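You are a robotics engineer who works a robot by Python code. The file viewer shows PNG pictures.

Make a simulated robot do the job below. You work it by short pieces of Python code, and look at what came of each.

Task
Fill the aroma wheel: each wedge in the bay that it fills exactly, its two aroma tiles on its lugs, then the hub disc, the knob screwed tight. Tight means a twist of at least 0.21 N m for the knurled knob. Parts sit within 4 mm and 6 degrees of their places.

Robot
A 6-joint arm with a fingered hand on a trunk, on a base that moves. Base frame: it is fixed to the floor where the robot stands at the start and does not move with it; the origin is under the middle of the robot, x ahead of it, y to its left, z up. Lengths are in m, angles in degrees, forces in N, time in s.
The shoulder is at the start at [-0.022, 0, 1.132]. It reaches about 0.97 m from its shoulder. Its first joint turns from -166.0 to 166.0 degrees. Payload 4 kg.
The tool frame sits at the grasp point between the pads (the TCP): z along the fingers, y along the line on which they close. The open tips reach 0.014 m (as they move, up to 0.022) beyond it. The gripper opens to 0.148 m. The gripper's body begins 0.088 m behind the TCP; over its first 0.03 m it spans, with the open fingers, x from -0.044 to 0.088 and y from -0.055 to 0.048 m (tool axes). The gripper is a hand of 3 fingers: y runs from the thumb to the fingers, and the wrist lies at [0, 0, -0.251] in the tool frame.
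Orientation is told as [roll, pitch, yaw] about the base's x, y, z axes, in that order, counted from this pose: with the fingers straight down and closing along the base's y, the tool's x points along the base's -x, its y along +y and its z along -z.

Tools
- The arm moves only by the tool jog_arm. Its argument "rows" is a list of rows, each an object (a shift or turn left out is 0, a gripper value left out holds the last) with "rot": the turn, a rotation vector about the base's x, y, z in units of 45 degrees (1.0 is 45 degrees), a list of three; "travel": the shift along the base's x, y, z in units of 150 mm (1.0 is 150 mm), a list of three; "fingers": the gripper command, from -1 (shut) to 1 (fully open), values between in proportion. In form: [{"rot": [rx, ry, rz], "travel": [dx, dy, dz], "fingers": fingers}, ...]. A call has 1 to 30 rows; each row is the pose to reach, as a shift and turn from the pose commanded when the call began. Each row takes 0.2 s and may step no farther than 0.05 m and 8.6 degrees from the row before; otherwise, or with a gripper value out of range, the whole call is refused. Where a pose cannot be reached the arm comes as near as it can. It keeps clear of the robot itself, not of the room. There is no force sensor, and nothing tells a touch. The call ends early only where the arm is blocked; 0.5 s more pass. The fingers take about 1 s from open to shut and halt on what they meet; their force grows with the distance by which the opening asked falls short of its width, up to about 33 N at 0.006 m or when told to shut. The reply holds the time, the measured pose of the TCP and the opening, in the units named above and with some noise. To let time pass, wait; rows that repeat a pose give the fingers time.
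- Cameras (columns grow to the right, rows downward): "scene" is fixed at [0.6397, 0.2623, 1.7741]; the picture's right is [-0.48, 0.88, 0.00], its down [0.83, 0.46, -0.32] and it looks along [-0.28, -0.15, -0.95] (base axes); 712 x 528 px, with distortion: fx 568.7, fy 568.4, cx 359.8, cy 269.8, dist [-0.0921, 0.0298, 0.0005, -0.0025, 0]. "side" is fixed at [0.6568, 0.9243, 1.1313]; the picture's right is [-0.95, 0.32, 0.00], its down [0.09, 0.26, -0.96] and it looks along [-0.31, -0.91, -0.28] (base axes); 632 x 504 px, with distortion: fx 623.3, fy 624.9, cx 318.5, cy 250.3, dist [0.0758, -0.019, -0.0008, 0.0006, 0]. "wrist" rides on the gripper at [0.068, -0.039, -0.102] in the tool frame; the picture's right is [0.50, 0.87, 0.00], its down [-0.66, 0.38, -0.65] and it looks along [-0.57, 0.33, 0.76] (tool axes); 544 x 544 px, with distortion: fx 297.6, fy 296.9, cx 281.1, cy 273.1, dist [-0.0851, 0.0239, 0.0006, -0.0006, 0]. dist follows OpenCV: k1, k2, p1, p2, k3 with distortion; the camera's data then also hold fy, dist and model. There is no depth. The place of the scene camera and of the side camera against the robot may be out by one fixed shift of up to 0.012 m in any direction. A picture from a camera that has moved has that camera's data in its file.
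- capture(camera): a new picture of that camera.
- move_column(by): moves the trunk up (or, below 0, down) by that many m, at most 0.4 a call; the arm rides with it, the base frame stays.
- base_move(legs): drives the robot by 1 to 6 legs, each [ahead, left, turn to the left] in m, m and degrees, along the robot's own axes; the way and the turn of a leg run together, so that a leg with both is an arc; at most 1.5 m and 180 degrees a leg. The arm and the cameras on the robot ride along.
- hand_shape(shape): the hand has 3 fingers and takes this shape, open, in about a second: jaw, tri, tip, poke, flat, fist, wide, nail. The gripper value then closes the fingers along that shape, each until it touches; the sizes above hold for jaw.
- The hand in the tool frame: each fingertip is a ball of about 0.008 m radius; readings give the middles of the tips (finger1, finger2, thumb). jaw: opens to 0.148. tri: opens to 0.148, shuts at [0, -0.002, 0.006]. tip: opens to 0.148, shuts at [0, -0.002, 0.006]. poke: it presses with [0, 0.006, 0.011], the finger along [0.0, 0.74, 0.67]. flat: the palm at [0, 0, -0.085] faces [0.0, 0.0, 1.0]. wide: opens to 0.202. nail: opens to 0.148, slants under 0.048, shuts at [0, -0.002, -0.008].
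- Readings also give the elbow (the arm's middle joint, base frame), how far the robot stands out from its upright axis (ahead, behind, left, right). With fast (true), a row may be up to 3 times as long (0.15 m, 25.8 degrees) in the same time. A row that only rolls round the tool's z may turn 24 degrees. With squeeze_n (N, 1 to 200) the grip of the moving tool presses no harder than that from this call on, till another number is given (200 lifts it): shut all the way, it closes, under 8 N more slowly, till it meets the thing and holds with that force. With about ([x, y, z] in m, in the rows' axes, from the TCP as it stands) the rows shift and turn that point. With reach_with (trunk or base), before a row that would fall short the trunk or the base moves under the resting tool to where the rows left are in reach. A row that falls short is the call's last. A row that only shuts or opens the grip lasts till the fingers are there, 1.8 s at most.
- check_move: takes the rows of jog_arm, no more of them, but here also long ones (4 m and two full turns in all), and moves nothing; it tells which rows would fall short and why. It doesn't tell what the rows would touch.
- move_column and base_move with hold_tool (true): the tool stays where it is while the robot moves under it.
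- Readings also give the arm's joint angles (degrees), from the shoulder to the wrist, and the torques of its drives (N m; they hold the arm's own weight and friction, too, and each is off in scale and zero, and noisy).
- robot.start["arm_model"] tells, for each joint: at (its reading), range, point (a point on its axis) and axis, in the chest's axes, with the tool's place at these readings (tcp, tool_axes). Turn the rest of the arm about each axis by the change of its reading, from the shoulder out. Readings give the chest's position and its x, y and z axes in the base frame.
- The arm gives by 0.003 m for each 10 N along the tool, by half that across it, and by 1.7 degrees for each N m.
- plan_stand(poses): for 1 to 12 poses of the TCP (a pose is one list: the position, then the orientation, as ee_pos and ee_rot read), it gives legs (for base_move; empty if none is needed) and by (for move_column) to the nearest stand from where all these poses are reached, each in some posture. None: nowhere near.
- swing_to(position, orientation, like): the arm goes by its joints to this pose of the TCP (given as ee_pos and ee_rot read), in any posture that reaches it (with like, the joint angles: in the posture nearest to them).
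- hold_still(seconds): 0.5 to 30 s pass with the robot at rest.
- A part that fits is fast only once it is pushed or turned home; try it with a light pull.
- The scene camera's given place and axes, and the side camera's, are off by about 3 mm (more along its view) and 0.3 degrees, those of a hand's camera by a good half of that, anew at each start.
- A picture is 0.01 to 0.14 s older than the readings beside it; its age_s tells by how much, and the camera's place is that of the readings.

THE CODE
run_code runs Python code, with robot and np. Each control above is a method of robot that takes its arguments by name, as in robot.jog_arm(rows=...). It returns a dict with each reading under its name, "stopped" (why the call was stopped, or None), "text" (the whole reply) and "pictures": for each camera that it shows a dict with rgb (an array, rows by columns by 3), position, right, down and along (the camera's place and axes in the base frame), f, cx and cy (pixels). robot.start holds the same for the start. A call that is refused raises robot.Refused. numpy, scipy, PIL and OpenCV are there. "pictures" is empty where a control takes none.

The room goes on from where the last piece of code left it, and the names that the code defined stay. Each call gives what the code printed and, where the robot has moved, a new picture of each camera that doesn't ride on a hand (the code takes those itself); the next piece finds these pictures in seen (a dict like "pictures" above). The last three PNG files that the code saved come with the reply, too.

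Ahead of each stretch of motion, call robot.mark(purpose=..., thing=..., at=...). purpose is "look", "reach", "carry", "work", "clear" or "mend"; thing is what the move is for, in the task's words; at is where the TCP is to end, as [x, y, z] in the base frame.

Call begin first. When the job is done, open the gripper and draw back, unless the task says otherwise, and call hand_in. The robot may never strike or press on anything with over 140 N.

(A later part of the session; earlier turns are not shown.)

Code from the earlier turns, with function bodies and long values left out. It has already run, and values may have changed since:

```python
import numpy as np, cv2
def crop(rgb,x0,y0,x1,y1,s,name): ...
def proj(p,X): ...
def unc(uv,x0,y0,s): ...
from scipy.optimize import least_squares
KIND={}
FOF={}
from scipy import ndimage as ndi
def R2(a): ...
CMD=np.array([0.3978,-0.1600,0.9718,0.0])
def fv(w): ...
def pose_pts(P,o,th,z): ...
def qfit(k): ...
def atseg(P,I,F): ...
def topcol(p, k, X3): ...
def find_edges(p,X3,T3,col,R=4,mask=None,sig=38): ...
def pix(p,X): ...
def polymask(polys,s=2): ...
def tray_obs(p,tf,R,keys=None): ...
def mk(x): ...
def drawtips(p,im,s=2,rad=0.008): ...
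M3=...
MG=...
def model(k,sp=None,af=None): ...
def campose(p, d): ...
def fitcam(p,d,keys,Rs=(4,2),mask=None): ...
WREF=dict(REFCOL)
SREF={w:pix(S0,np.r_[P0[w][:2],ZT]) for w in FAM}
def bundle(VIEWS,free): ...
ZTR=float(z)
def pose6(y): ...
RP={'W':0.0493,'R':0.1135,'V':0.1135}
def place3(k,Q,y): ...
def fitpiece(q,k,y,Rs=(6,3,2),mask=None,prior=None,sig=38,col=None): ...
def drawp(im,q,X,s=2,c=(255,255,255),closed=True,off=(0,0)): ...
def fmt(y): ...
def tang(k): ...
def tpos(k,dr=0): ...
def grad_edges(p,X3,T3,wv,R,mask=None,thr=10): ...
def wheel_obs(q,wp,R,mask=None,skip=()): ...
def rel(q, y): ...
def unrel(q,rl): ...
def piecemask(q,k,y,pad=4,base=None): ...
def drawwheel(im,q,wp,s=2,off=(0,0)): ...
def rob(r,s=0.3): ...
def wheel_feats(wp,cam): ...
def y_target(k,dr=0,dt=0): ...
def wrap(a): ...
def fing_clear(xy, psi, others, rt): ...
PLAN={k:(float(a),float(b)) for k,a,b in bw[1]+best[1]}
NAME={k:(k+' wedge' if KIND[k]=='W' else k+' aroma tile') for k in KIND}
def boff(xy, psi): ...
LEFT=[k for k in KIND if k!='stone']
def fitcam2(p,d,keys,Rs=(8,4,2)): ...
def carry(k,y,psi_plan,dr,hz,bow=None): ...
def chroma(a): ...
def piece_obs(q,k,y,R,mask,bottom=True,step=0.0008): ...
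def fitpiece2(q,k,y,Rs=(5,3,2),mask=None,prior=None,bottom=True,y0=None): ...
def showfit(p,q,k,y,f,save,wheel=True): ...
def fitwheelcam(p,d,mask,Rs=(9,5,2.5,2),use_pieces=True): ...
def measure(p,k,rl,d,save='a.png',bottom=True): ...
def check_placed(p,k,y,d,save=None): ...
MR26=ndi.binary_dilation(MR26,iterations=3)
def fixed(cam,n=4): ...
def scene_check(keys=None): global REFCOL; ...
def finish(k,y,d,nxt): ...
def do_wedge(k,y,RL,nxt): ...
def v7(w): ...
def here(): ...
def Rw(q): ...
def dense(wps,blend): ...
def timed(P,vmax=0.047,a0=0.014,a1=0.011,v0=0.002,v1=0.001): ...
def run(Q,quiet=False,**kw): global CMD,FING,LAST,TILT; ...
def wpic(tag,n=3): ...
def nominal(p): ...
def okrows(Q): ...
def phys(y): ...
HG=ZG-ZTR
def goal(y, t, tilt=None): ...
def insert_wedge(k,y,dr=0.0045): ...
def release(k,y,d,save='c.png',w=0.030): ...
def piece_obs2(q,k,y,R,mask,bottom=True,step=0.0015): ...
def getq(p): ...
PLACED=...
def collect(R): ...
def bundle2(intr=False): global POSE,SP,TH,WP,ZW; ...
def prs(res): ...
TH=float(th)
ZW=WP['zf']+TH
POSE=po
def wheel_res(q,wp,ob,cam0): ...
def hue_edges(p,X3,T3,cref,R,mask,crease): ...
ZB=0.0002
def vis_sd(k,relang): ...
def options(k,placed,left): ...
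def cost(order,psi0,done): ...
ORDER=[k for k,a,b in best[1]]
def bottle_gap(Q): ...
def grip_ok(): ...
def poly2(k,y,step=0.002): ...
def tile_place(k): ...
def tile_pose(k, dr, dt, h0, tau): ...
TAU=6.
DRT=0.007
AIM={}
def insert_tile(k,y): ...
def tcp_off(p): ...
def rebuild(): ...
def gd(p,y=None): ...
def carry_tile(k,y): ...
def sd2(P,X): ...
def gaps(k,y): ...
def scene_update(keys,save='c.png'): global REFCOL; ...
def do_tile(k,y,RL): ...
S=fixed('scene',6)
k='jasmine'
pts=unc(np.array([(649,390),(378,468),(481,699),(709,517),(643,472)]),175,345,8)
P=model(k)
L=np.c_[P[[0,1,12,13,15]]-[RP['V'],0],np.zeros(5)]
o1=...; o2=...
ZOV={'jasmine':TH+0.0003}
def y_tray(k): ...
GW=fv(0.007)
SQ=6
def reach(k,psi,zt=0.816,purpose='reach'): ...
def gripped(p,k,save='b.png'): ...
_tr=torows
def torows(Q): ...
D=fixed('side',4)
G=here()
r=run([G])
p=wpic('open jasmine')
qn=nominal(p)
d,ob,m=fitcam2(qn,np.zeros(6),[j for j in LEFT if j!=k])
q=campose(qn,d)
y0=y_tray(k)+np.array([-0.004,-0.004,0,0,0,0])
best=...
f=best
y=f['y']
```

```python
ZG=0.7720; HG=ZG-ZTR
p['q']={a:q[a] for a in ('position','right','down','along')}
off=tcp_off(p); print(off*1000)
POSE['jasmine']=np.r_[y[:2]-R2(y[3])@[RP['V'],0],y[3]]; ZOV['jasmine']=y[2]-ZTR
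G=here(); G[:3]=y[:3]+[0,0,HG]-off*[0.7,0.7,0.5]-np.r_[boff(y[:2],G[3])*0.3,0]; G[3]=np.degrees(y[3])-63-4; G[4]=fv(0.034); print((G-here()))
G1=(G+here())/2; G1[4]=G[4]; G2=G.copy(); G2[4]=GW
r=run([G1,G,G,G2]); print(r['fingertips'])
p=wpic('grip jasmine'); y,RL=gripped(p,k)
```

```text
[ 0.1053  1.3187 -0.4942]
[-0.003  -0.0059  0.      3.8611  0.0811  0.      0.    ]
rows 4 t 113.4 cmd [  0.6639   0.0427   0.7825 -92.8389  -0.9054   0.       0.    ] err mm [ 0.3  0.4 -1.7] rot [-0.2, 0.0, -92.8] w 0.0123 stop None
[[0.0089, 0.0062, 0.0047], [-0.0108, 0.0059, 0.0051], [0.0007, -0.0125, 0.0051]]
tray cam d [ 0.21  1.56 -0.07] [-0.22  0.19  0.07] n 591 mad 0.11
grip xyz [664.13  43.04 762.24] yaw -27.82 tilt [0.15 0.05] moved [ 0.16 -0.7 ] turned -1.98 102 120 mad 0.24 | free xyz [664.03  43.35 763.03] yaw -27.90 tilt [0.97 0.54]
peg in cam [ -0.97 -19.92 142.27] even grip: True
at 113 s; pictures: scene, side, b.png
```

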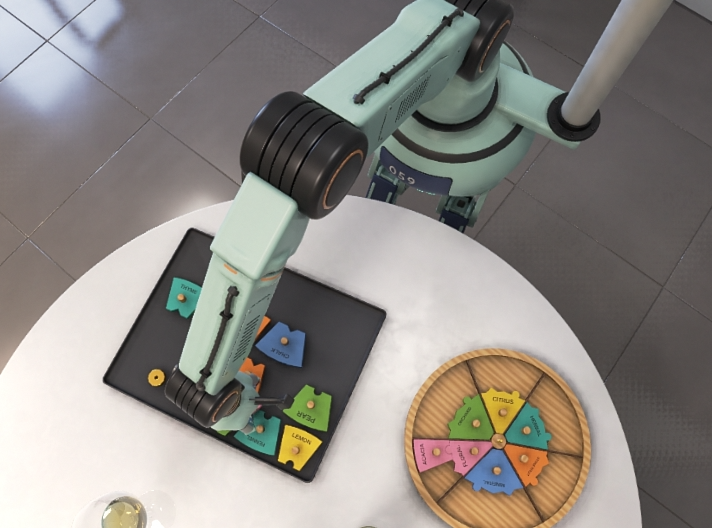

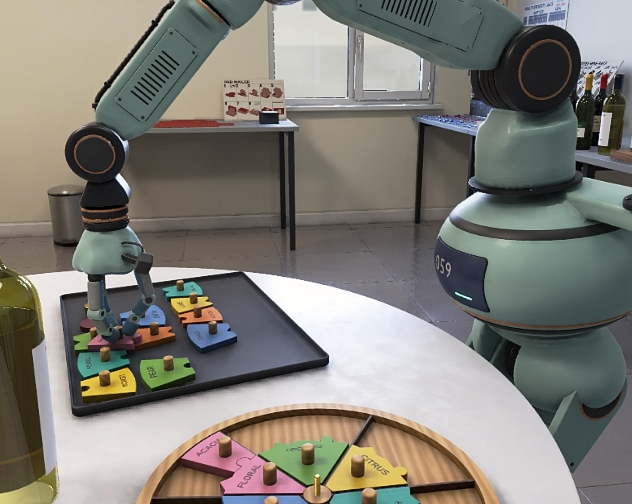

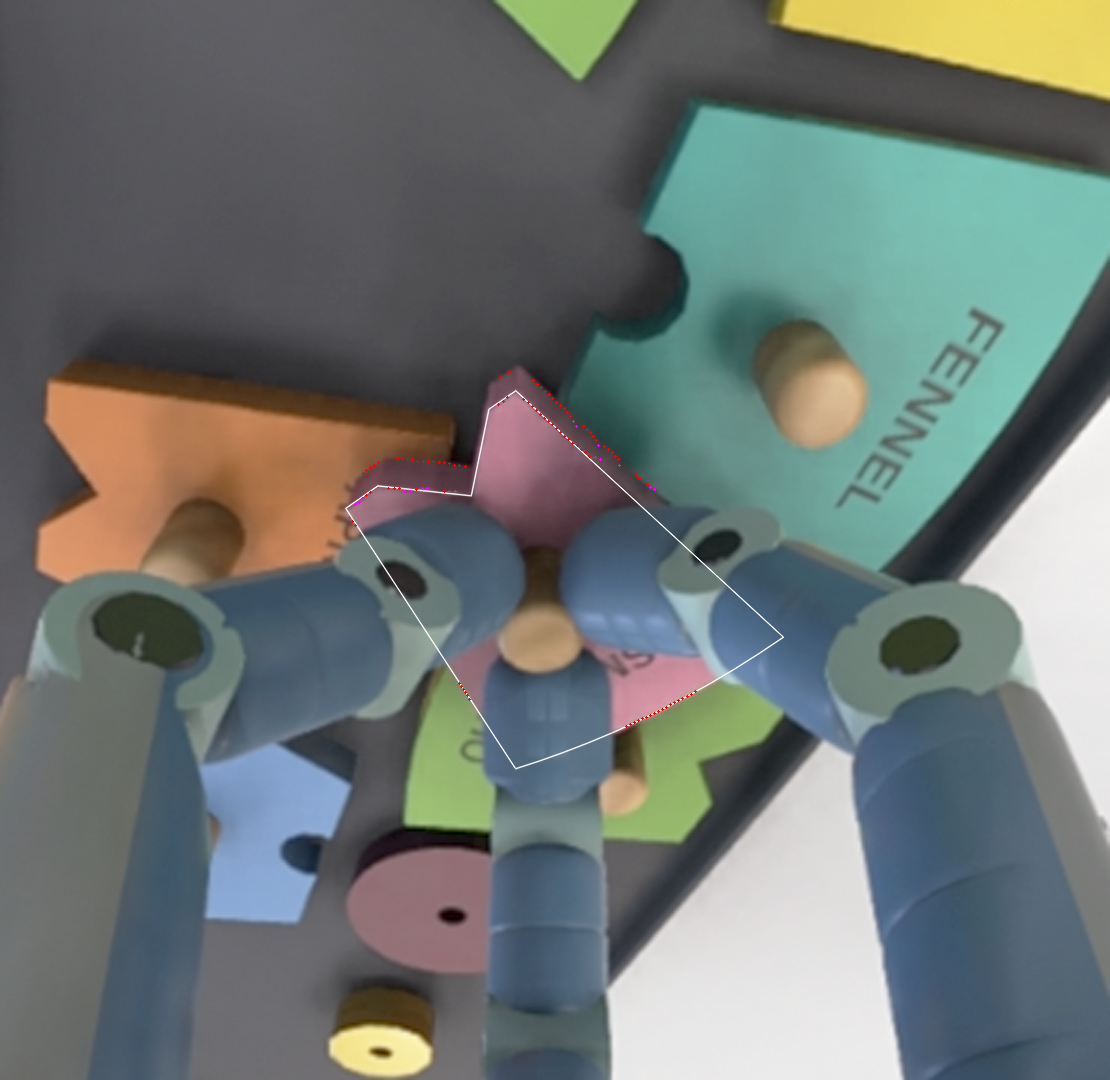

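```python
def carry_tile(k,y,purpose='carry'):
    dr,dt=tile_place(k); AIM[k]=(dr,dt); h=here()
    G=goal(y,tile_pose(k,DRT,dt,0.0135,TAU)); G[3]+=360*round((PLAN[k][1]-G[3])/360); G[:2]-=boff(G[:2],G[3])-boff(h[:2],h[3])
    z1=ZG+0.044; z2=G[2]+0.026
    wps=[h,np.r_[h[:2],z1,h[3:]],np.r_[G[:2],z2,G[3:]],G]; bl=[(0.017,0.05),(0.04,0.021)]
    Q=timed(dense(wps,bl)); okrows(Q); assert bottle_gap(Q)>0.015,bottle_gap(Q)
    fin=y_target(k); robot.mark(purpose=purpose,thing=NAME[k],at=[float(fin[0]),float(fin[1]),float(ZW+HG)])
    r=run(Q); print(r['fingertips'],'bottle gap %.3f'%bottle_gap(Q))
    if r['grip_width']<0.003: raise RuntimeError('dropped')
    if k in LEFT: LEFT.remove(k)
    return wpic('hover '+k)
p,y,RL,d,ok=do_tile(k,y,RL); print(ok)
D=fixed('side'); crop(D['rgb'],130,384,330,504,6,'c.png')
```

```text
aim jasmine dr -0.90 dt 0.00 {'wedge': 0.88, 'mate': 0.48, 'rib': 0.57, 'rim': 2.26}
rows 13 t 116.3 cmd [  0.6057   0.4034   0.7969 -95.1409  -0.9054  -3.3864  -5.0325] err mm [-0.9 -1.3  1.7] rot [5.4, -2.8, -95.0] w 0.0119 stop None
[[0.0089, 0.0062, 0.0047], [-0.0099, 0.0065, 0.0042], [0.0007, -0.0125, 0.0051]] bottle gap 0.038
in hand moved [ 0.1   0.25 -0.3 ] [0.1  0.48 0.53] peg in cam [ -0.79 -20.27 142.35]
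cam d [-1.03 -1.06  2.61] [-0.12  0.03  0.26] n (207, 247) mad 0.14 sd [0.16 0.08 0.06]
piece xyz [607.94 401.2  779.23] yaw -29.81 tilt [-2.64 -4.64] n 93 77 mad 0.08 sd [0.11 0.13 0.25] | free: xyz [607.65 401.61 780.34] yaw -29.78 tilt [-0.86 -4.22]
OFF target: radial 6.04 tangential -1.05 z 18.69 yaw 0.39
vs hover aim [-0.65 -0.84  2.44] [0.39 0.38 0.55]
finger gap mm 15.2
rows 8 t 118.3 cmd [  0.6017   0.4069   0.7781 -95.5109  -0.9054  -0.7529  -0.3923] err mm [-0.9 -0.4  2.1] rot [0.3, -0.6, -95.4] w 0.0121 stop None
[[0.0087, 0.0057, 0.0047], [-0.0116, 0.007, 0.0051], [0.0007, -0.0125, 0.0051]]
in hand moved [ 0.11 -0.61  0.25] [ 0.41 -0.08  0.07] peg in cam [ -0.94 -19.65 142.57]
cam d [-0.45 -0.    2.19] [-0.19  0.09  0.16] n (180, 255) mad 0.15 sd [0.11 0.06 0.04]
piece xyz [602.59 405.77 760.14] yaw -29.90 tilt [-0.17  0.14] n 64 56 mad 0.11 sd [0.09 0.17 0.28] | free: xyz [602.51 406.02 760.59] yaw -29.93 tilt [0.17 0.33]
OFF target: radial -0.88 tangential 0.21 z -0.41 yaw 0.30
True
at 118 s; pictures: scene, side, a.png, b.png, c.png
```

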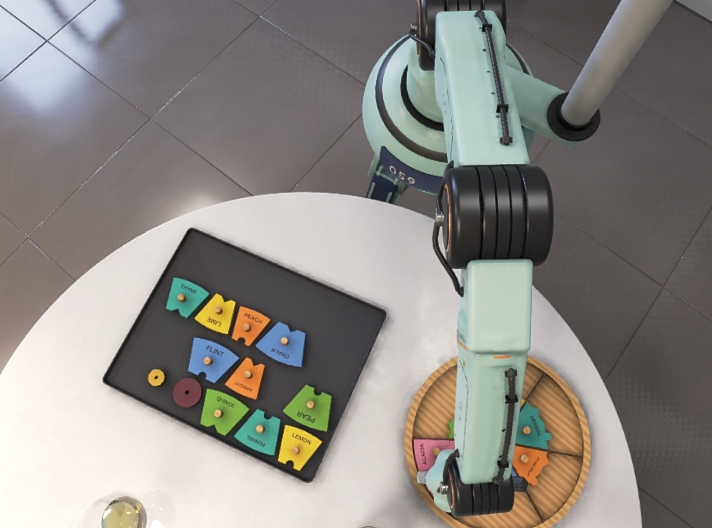

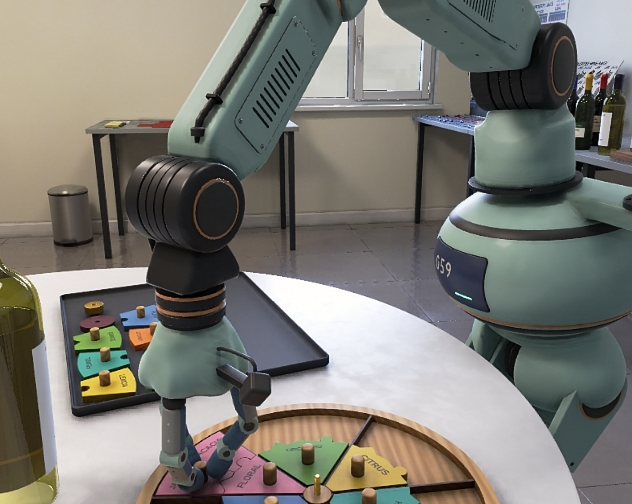

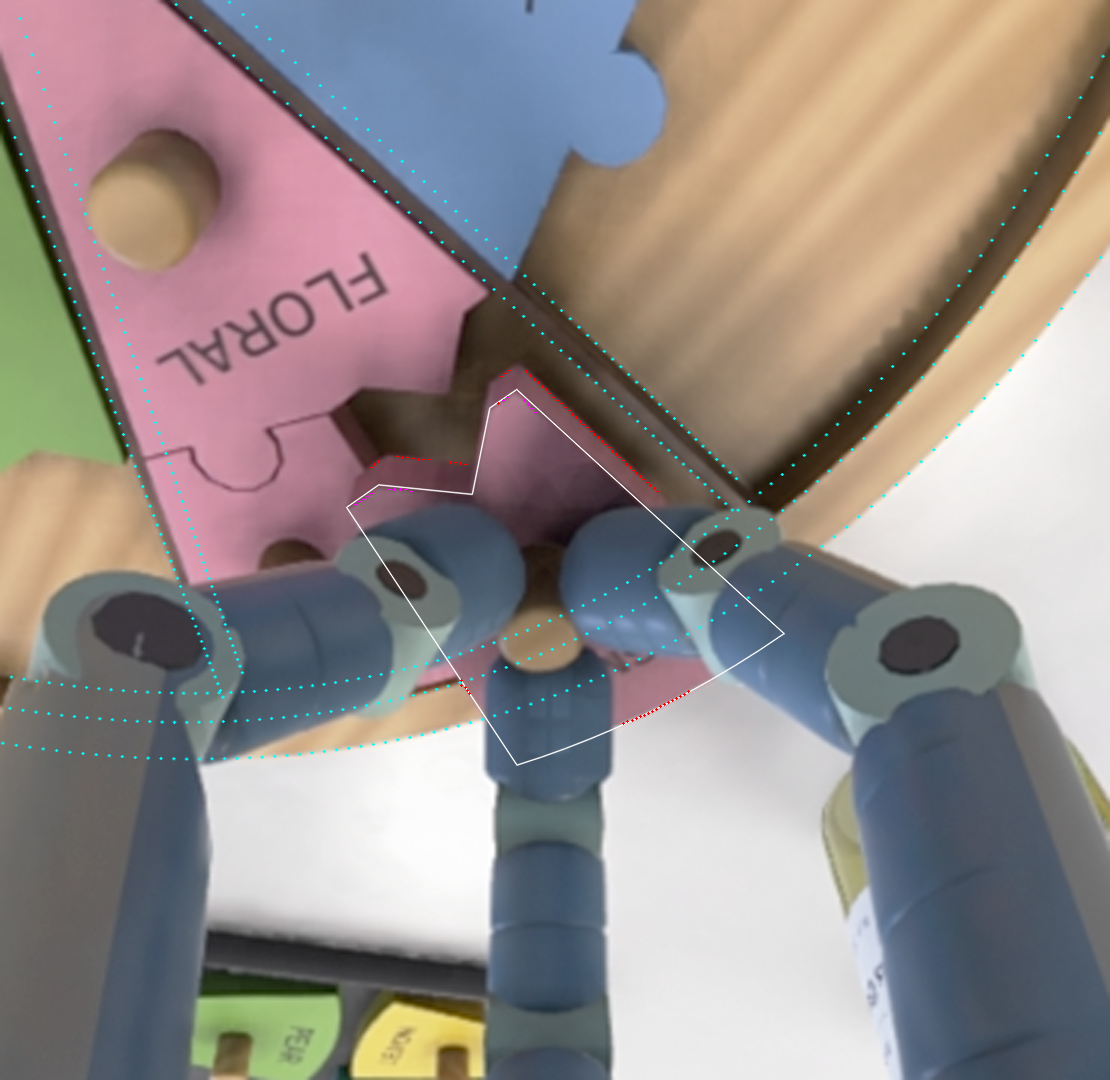

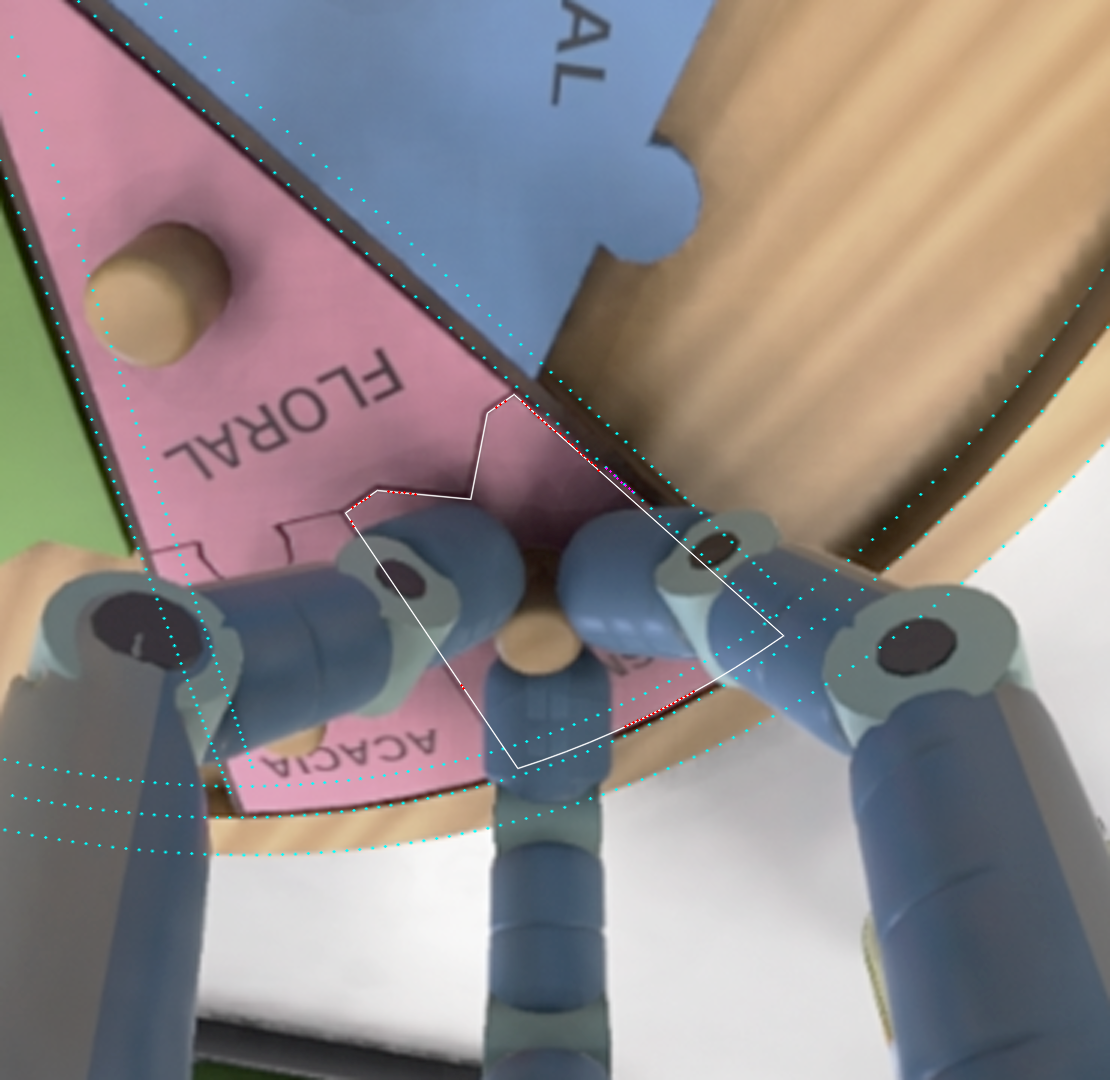

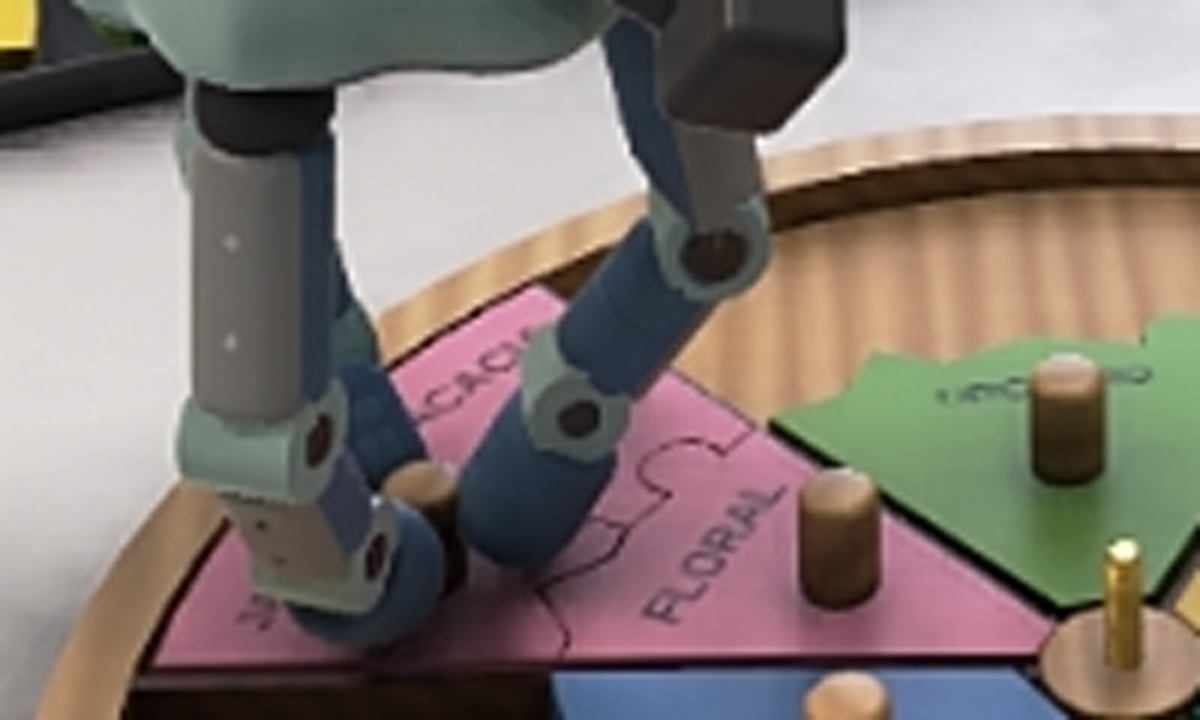

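```python
M33=ndi.binary_dilation(MR26,iterations=2)|M3
def reach(k,psi,zt=0.816,purpose='reach'):
    yk=y_tray(k); pk=yk[:2]; g=pk-boff(pk,psi); h=here(); w=fv(0.032); zg=yk[2]+HG; zt=max(zt,h[2]+0.024)
    if abs(h[4]-w)<0.045 or h[4]>w: w=h[4]
    Q=timed(dense([h,[h[0],h[1],zt,h[3],h[4]],[g[0],g[1],zg+0.04,psi,w],[g[0],g[1],zg+0.010,psi,w]],[(max(zt-h[2]-0.015,0.012),0.06),(0.05,0.022)]))
    Q[:,4]=w; okrows(Q); assert bottle_gap(Q)>0.02,bottle_gap(Q)
    robot.mark(purpose=purpose,thing=NAME[k],at=[float(g[0]),float(g[1]),float(zg)])
    r=run(Q); tips=np.array(r['fingertips']); print(r['fingertips'])
    p=wpic('pre '+k); qn=nominal(p); qn['mask']=M33
    d,ob,m=fitcam2(qn,np.zeros(6),LEFT); q=campose(qn,d); p['q']={a:q[a] for a in ('position','right','down','along')}
    f=fitpiece2(q,k,yk,Rs=(4,2),mask=M33,prior=[0.002,0.002,0.0002,0.03,0.002,0.002]); off=tcp_off(p)
    print('pre: off',np.round(off*1000,2),'pred',np.round(p['b']*1000,2),'n',ob,'mad %.2f'%m,'piece moved',np.round((f['y']-yk)[:3]*1000,2),f['inl'],f['n'])
    assert np.hypot(tips[:,0],tips[:,1]).min()>0.0175 and np.linalg.norm(off-p['b'])<0.005 and m<0.25
    POSE[k]=np.r_[f['y'][:2]-R2(f['y'][3])@[RP[KIND[k]],0],f['y'][3]]
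    G=here(); G[:3]=np.r_[f['y'][:2],zg]-(0.75*off+0.25*p['b']); G1=here()*0.35+G*0.65; G2=G.copy(); G2[4]=GW
    r=run([G1,G,G2],squeeze_n=SQ); print(r['fingertips'])
    return wpic('grip '+k)
def release(k,y,d,save='c.png',w=0.032):
    robot.mark(purpose='clear',thing=NAME[k],at=[float(CMD[0]),float(CMD[1]),0.816])
    G=here(); G[4]=fv(w)
    r=run([G]); print(r['fingertips']); tips=np.array(r['fingertips'])
    assert np.hypot(tips[:,0],tips[:,1]).min()>0.017
    return check_placed(wpic('rel '+k),k,y,d,save)
def advance(k,y,d):
    f,f6=release(k,y,d,save=None); e=f['y']-y_target(k)
    assert np.linalg.norm(e[:2])<0.0025
    nk=ORDER[ORDER.index(k)+1]; p=reach(nk,PLAN[nk][0]); yy,rl=gripped(p,nk); scene_update([j for j in PLACED if FOF[j]==FOF[k]])
    return nk,p,yy,rl
k,p,y,RL=advance(k,y,d)
```

```text
rows 1 t 119.4 cmd [  0.6017   0.4069   0.7781 -95.5109  -0.5676  -0.7529  -0.3923] err mm [-0.4 -0.5  0.2] rot [0.3, -0.4, -95.4] w 0.0317 stop None
[[0.0208, 0.0119, 0.0054], [-0.0203, 0.0126, 0.0064], [0.0005, -0.0242, 0.0056]]
PLACED jasmine radial -1.16 tangential 0.32 yaw 0.36 mad 0.07 74 74 | free z -0.32 tilt [ 0.06 -0.02] cam d [0.13 0.05 1.29]
Traceback (most recent call last):
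  File "code60", line 30, in <module>
    k,p,y,RL=advance(k,y,d)
             ~~~~~~~^^^^^^^
  File "code60", line 28, in advance
    nk=ORDER[ORDER.index(k)+1]; p=reach(nk,PLAN[nk][0]); yy,rl=gripped(p,nk); scene_update([j for j in PLACED if FOF[j]==FOF[k]])
                                  ~~~~~^^^^^^^^^^^^^^^^
  File "code60", line 7, in reach
    Q[:,4]=w; okrows(Q); assert bottle_gap(Q)>0.02,bottle_gap(Q)
                                ^^^^^^^^^^^^^^^^^^
AssertionError: 0.019363183723253338
at 119 s; pictures: scene, side
```

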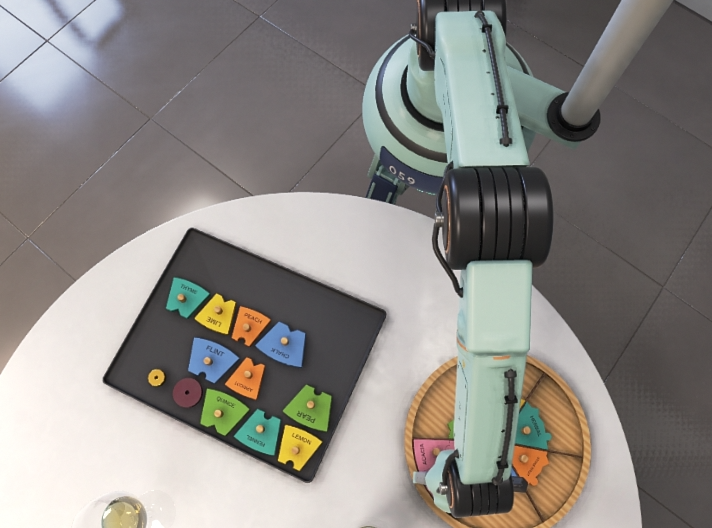

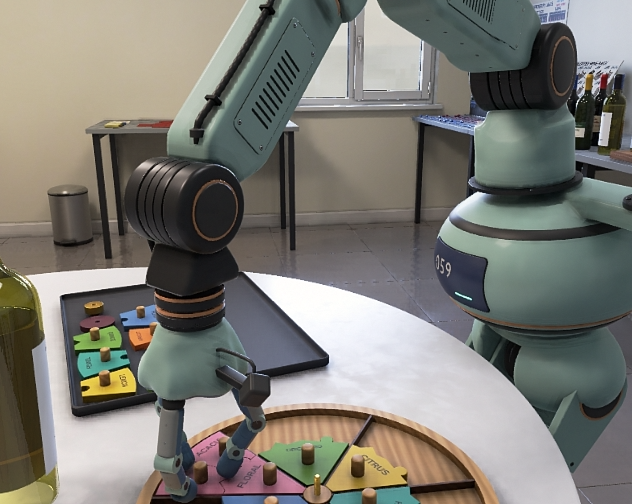

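```python
def bowed(P,need=0.03):
    s=np.r_[0,np.cumsum(np.linalg.norm(np.diff(P[:,:2],axis=0),axis=1))]; s/=s[-1]
    for amp in np.arange(0,0.081,0.01):
        B=P.copy(); B[:,0]-=amp*np.sin(np.pi*s); Q=timed(B)
        if bottle_gap(Q)>=min(need,bottle_gap(Q[[0,-1]])-0.002): return Q
    raise RuntimeError('bottle')
def reach(k,psi,zt=0.816,purpose='reach'):
    yk=y_tray(k); pk=yk[:2]; g=pk-boff(pk,psi); h=here(); w=fv(0.032); zg=yk[2]+HG; zt=max(zt,h[2]+0.024)
    if abs(h[4]-w)<0.045 or h[4]>w: w=h[4]
    Q=bowed(dense([h,[h[0],h[1],zt,h[3],h[4]],[g[0],g[1],zg+0.04,psi,w],[g[0],g[1],zg+0.010,psi,w]],[(max(zt-h[2]-0.015,0.012),0.06),(0.05,0.022)]))
    Q[:,4]=w; okrows(Q)
    robot.mark(purpose=purpose,thing=NAME[k],at=[float(g[0]),float(g[1]),float(zg)])
    r=run(Q); tips=np.array(r['fingertips']); print(r['fingertips'])
    p=wpic('pre '+k); qn=nominal(p); qn['mask']=M33
    d,ob,m=fitcam2(qn,np.zeros(6),LEFT); q=campose(qn,d); p['q']={a:q[a] for a in ('position','right','down','along')}
    f=fitpiece2(q,k,yk,Rs=(4,2),mask=M33,prior=[0.002,0.002,0.0002,0.03,0.002,0.002]); off=tcp_off(p)
    print('pre: off',np.round(off*1000,2),'pred',np.round(p['b']*1000,2),'n',ob,'mad %.2f'%m,'piece moved',np.round((f['y']-yk)[:3]*1000,2),f['inl'],f['n'])
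    assert np.hypot(tips[:,0],tips[:,1]).min()>0.0175 and np.linalg.norm(off-p['b'])<0.005 and m<0.25
    POSE[k]=np.r_[f['y'][:2]-R2(f['y'][3])@[RP[KIND[k]],0],f['y'][3]]
    G=here(); G[:3]=np.r_[f['y'][:2],zg]-(0.75*off+0.25*p['b']); G1=here()*0.35+G*0.65; G2=G.copy(); G2[4]=GW
    r=run([G1,G,G2],squeeze_n=SQ); print(r['fingertips'])
    return wpic('grip '+k)
def carry_tile(k,y,purpose='carry'):
    dr,dt=tile_place(k); AIM[k]=(dr,dt); h=here()
    G=goal(y,tile_pose(k,DRT,dt,0.0135,TAU)); G[3]+=360*round((PLAN[k][1]-G[3])/360); G[:2]-=boff(G[:2],G[3])-boff(h[:2],h[3])
    z1=ZG+0.047; z2=G[2]+0.027
    wps=[h,np.r_[h[:2],z1,h[3:]],np.r_[G[:2],z2,G[3:]],G]; bl=[(0.019,0.05),(0.04,0.022)]
    Q=bowed(dense(wps,bl)); okrows(Q)
    fin=y_target(k); robot.mark(purpose=purpose,thing=NAME[k],at=[float(fin[0]),float(fin[1]),float(ZW+HG)])
    r=run(Q); print(r['fingertips'],'bottle gap %.3f'%bottle_gap(Q))
    if r['grip_width']<0.003: raise RuntimeError('dropped')
    if k in LEFT: LEFT.remove(k)
    return wpic('hover '+k)
k='fennel'; p=reach(k,PLAN[k][0]); y,RL=gripped(p,k); scene_update(['floral','acacia','jasmine']);
```

```text
rows 12 t 122.1 cmd [   0.6835    0.0872    0.782  -105.       -0.5676    0.        0.    ] err mm [ 0.3 -1.7  0.7] rot [-0.3, 0.1, -104.9] w 0.032 stop None
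[[0.0213, 0.0119, 0.0064], [-0.0203, 0.0126, 0.0064], [0.0005, -0.0242, 0.0056]]
pre: off [ 0.7  -0.26  1.66] pred [0.06 0.93 0.  ] n 583 mad 0.13 piece moved [-0.1   0.04  0.04] 154 154
rows 3 t 124.1 cmd [   0.6829    0.0881    0.7708 -105.       -0.9054    0.        0.    ] err mm [ 1.4 -1.6 -0.3] rot [-0.2, 0.1, -104.9] w 0.0124 stop None
[[0.0094, 0.0055, 0.0058], [-0.01, 0.0061, 0.0053], [0.0002, -0.0136, 0.005]]
tray cam d [ 0.91 -1.38  1.08] [-0.03  0.26  0.28] n 557 mad 0.14
grip xyz [684.41  86.97 752.31] yaw 4.41 tilt [-0.55 -0.41] moved [ 0.94 -1.19] turned -0.04 152 155 mad 0.12 | free xyz [684.4   86.93 752.24] yaw 4.42 tilt [-0.67 -0.64]
peg in cam [ -0.38 -19.51 141.46] even grip: True
scene floral radial -0.65 tangential 0.07 yaw 0.22 182 182
scene acacia radial -1.12 tangential -0.11 yaw 1.01 74 74
scene jasmine radial -1.78 tangential -0.06 yaw -0.04 103 103
at 124 s; pictures: scene, side, b.png, c.png
```

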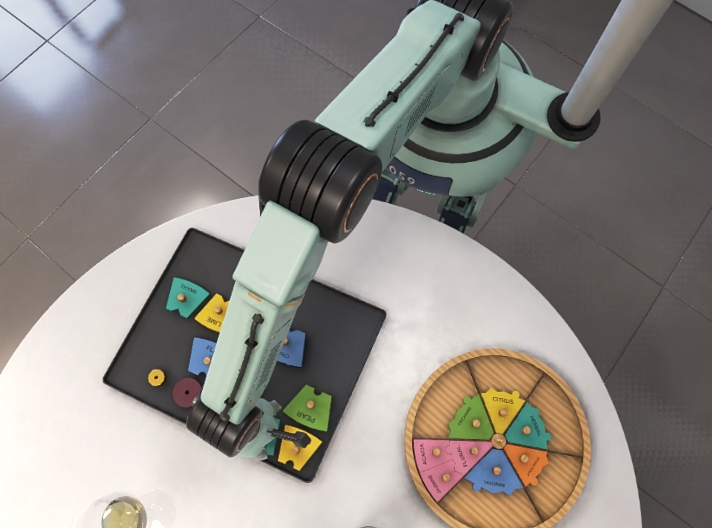

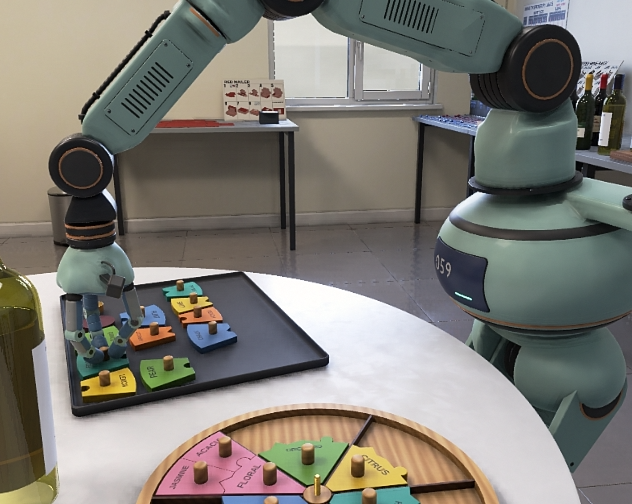

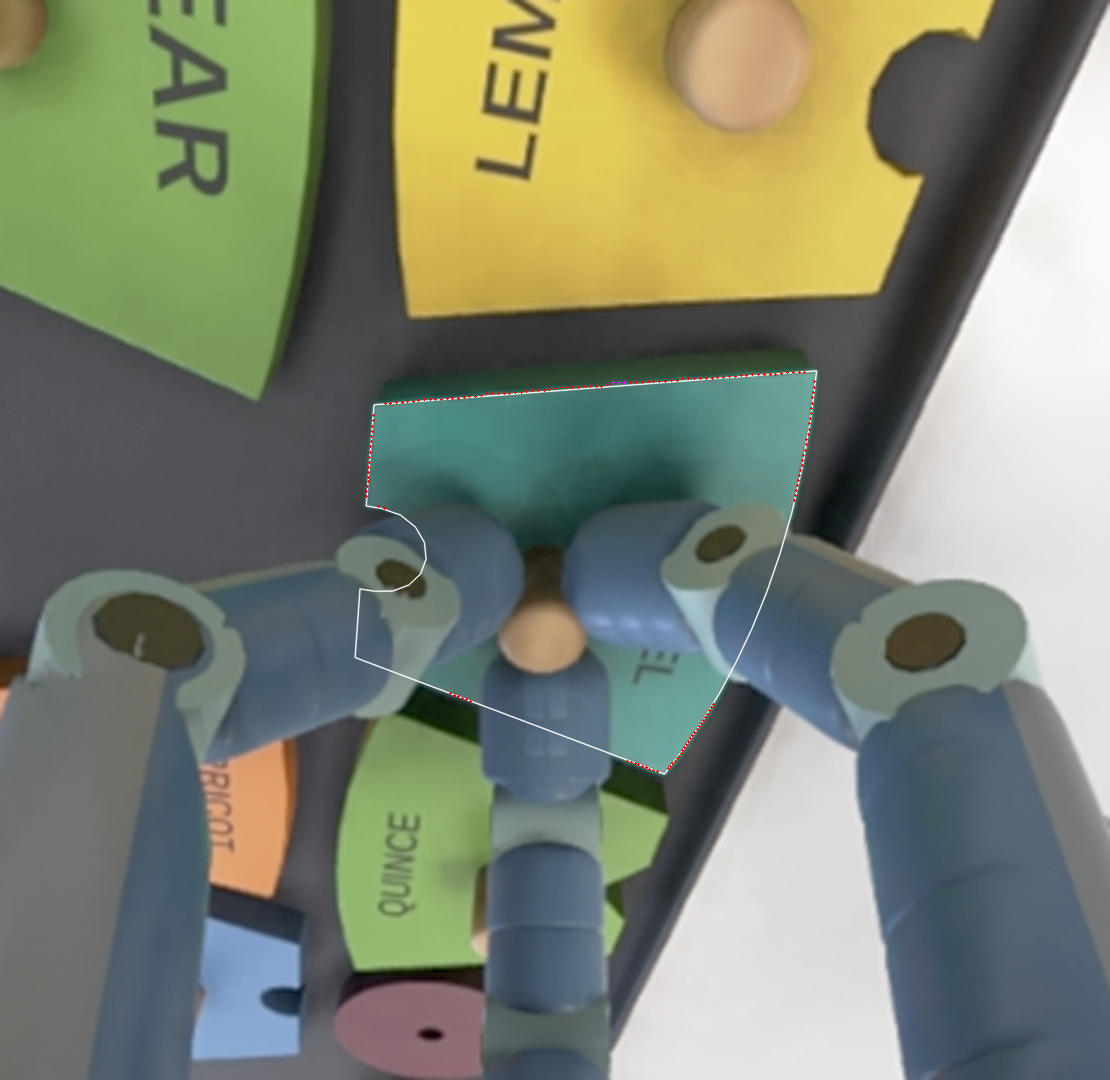

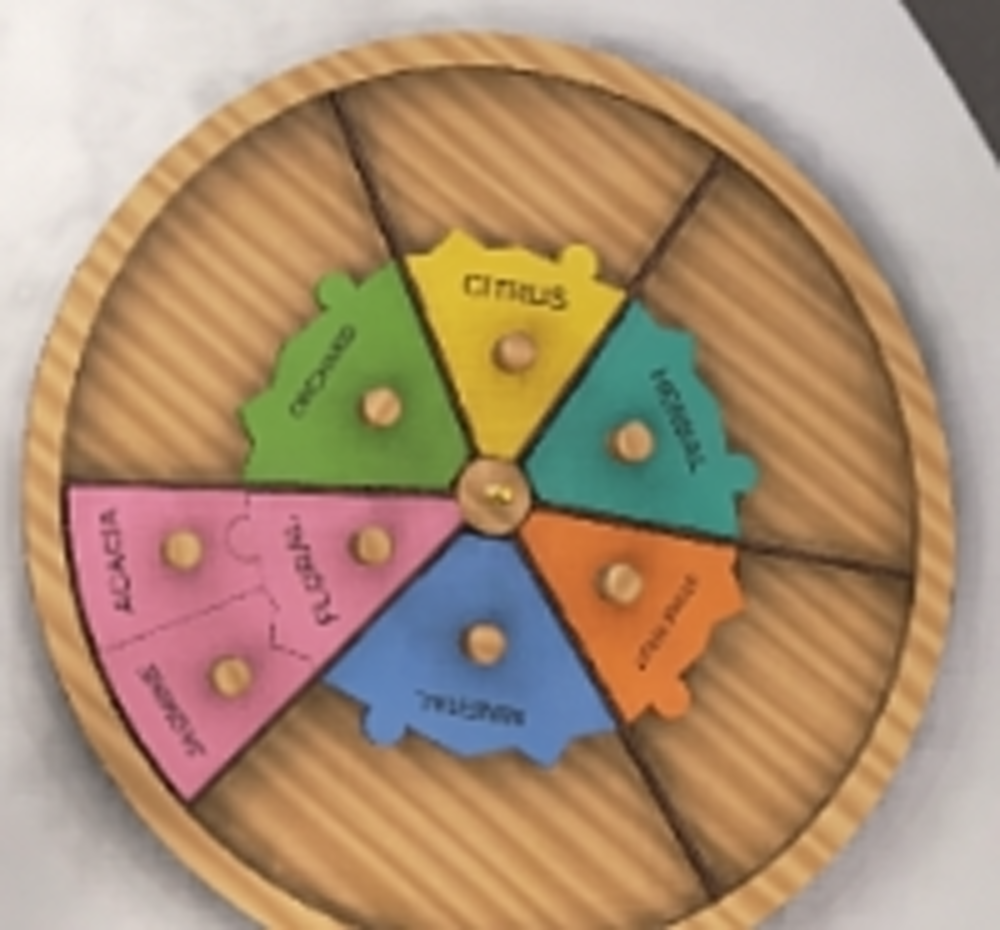

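```python
def cycle(k,y,RL):
    assert grip_ok()
    p,y,RL,d,ok=do_tile(k,y,RL)
    if not ok: print('STOP'); return k,p,y,RL,d
    if k==ORDER[-1]: release(k,y,d); return k,p,y,RL,d
    f,f6=release(k,y,d,save='a.png'); e=f['y']-y_target(k)
    assert np.linalg.norm(e[:2])<0.0025
    nk=ORDER[ORDER.index(k)+1]; p=reach(nk,PLAN[nk][0]); yy,rl=gripped(p,nk); scene_update([j for j in PLACED if FOF[j]==FOF[k]])
    return nk,p,yy,rl,d
k,p,y,RL,d=cycle(k,y,RL)
```

```text
aim fennel dr -0.64 dt -0.10 {'wedge': 0.4, 'mate': 0.79, 'rib': 0.64, 'rim': 1.39}
rows 20 t 128.5 cmd [ 0.4386  0.5617  0.7963 13.6672 -0.9054  4.2063  3.3897] err mm [-1.7  0.   0.3] rot [5.1, 2.2, 13.8] w 0.0135 stop None
[[0.0094, 0.0055, 0.0058], [-0.01, 0.0061, 0.0053], [0.0002, -0.0136, 0.005]] bottle gap 0.065
in hand moved [ 0.14 -0.23  0.19] [ 0.3  -0.91 -0.3 ] peg in cam [ -0.62 -19.42 141.26]
cam d [-1.82 -0.26  0.84] [ 0.36 -0.49  0.01] n (188, 184) mad 0.08 sd [0.06 0.09 0.07]
piece xyz [439.72 563.14 778.81] yaw 123.11 tilt [4.5  2.47] n 152 151 mad 0.12 sd [0.05 0.07 0.14] | free: xyz [439.66 563.11 779.02] yaw 123.00 tilt [4.06 2.08]
OFF target: radial 6.76 tangential 0.33 z 18.27 yaw 0.31
vs hover aim [-0.68  0.27  1.85] [ 0.31 -0.55 -0.78]
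finger gap mm 12.7
rows 8 t 130.6 cmd [ 0.4422  0.5571  0.7779 13.3146 -0.9054 -0.2856  0.9218] err mm [ 0.2 -0.7  0.7] rot [-0.1, 1.0, 13.2] w 0.013 stop None
[[0.0094, 0.0055, 0.0058], [-0.011, 0.0065, 0.0047], [0.0002, -0.0136, 0.005]]
in hand moved [0.06 0.08 0.15] [ 0.15  0.45 -0.4 ] peg in cam [ -0.6  -19.24 141.21]
cam d [-1.76 -0.25  0.81] [ 0.23 -0.42 -0.07] n (234, 172) mad 0.10 sd [0.05 0.07 0.05]
piece xyz [444.09 556.84 760.23] yaw 122.82 tilt [ 0.32 -0.33] n 148 148 mad 0.10 sd [0.05 0.06 0.13] | free: xyz [444.08 556.85 760.25] yaw 122.78 tilt [ 0.29 -0.45]
OFF target: radial -0.89 tangential 0.07 z -0.31 yaw 0.02
rows 1 t 131.9 cmd [ 0.4422  0.5571  0.7779 13.3146 -0.5676 -0.2856  0.9218] err mm [-0.8 -0.2 -0.8] rot [-0.1, 1.0, 13.3] w 0.0312 stop None
[[0.0208, 0.0116, 0.0059], [-0.0192, 0.0111, 0.0058], [0.0003, -0.0238, 0.0061]]
PLACED fennel radial -0.77 tangential 0.25 yaw 0.18 mad 0.13 144 148 | free z -0.13 tilt [ 0.36 -0.41] cam d [-1.85  0.31  0.09]
rows 20 t 136.3 cmd [ 0.5513 -0.1635  0.782  15.     -0.5676  0.      0.    ] err mm [ 0.5 -1.8 -0.4] rot [-0.1, 0.0, 15.1] w 0.0328 stop None
[[0.0208, 0.0116, 0.0059], [-0.0203, 0.0122, 0.0061], [0.0003, -0.0238, 0.0061]]
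pre: off [ 1.26 -2.67  0.22] pred [ 1.17 -1.97  0.  ] n 434 mad 0.08 piece moved [-0.09  0.15 -0.06] 97 97
rows 3 t 138.0 cmd [ 0.5511 -0.1628  0.7718 15.     -0.9054  0.      0.    ] err mm [ 1.  -0.2 -1.6] rot [-0.2, 0.0, 15.1] w 0.0105 stop None
[[0.0096, 0.0057, 0.0049], [-0.0109, 0.0063, 0.0055], [-0.0006, -0.012, 0.0059]]
tray cam d [ 0.16 -0.31 -0.17] [-0.07 -0.33  0.13] n 396 mad 0.07
grip xyz [ 555.34 -163.52  751.89] yaw 185.06 tilt [0.02 0.03] moved [2.97 1.79] turned 0.55 81 82 mad 0.18 | free xyz [ 555.49 -165.95  752.74] yaw 187.32 tilt [4.75 4.29]
peg in cam [ -1.37 -18.46 143.1 ] even grip: True
scene herbal radial -1.53 tangential 0.33 yaw -0.65 70 70
scene fennel radial -1.05 tangential -0.43 yaw 0.37 171 171
at 138 s; pictures: scene, side, a.png, b.png, c.png
```

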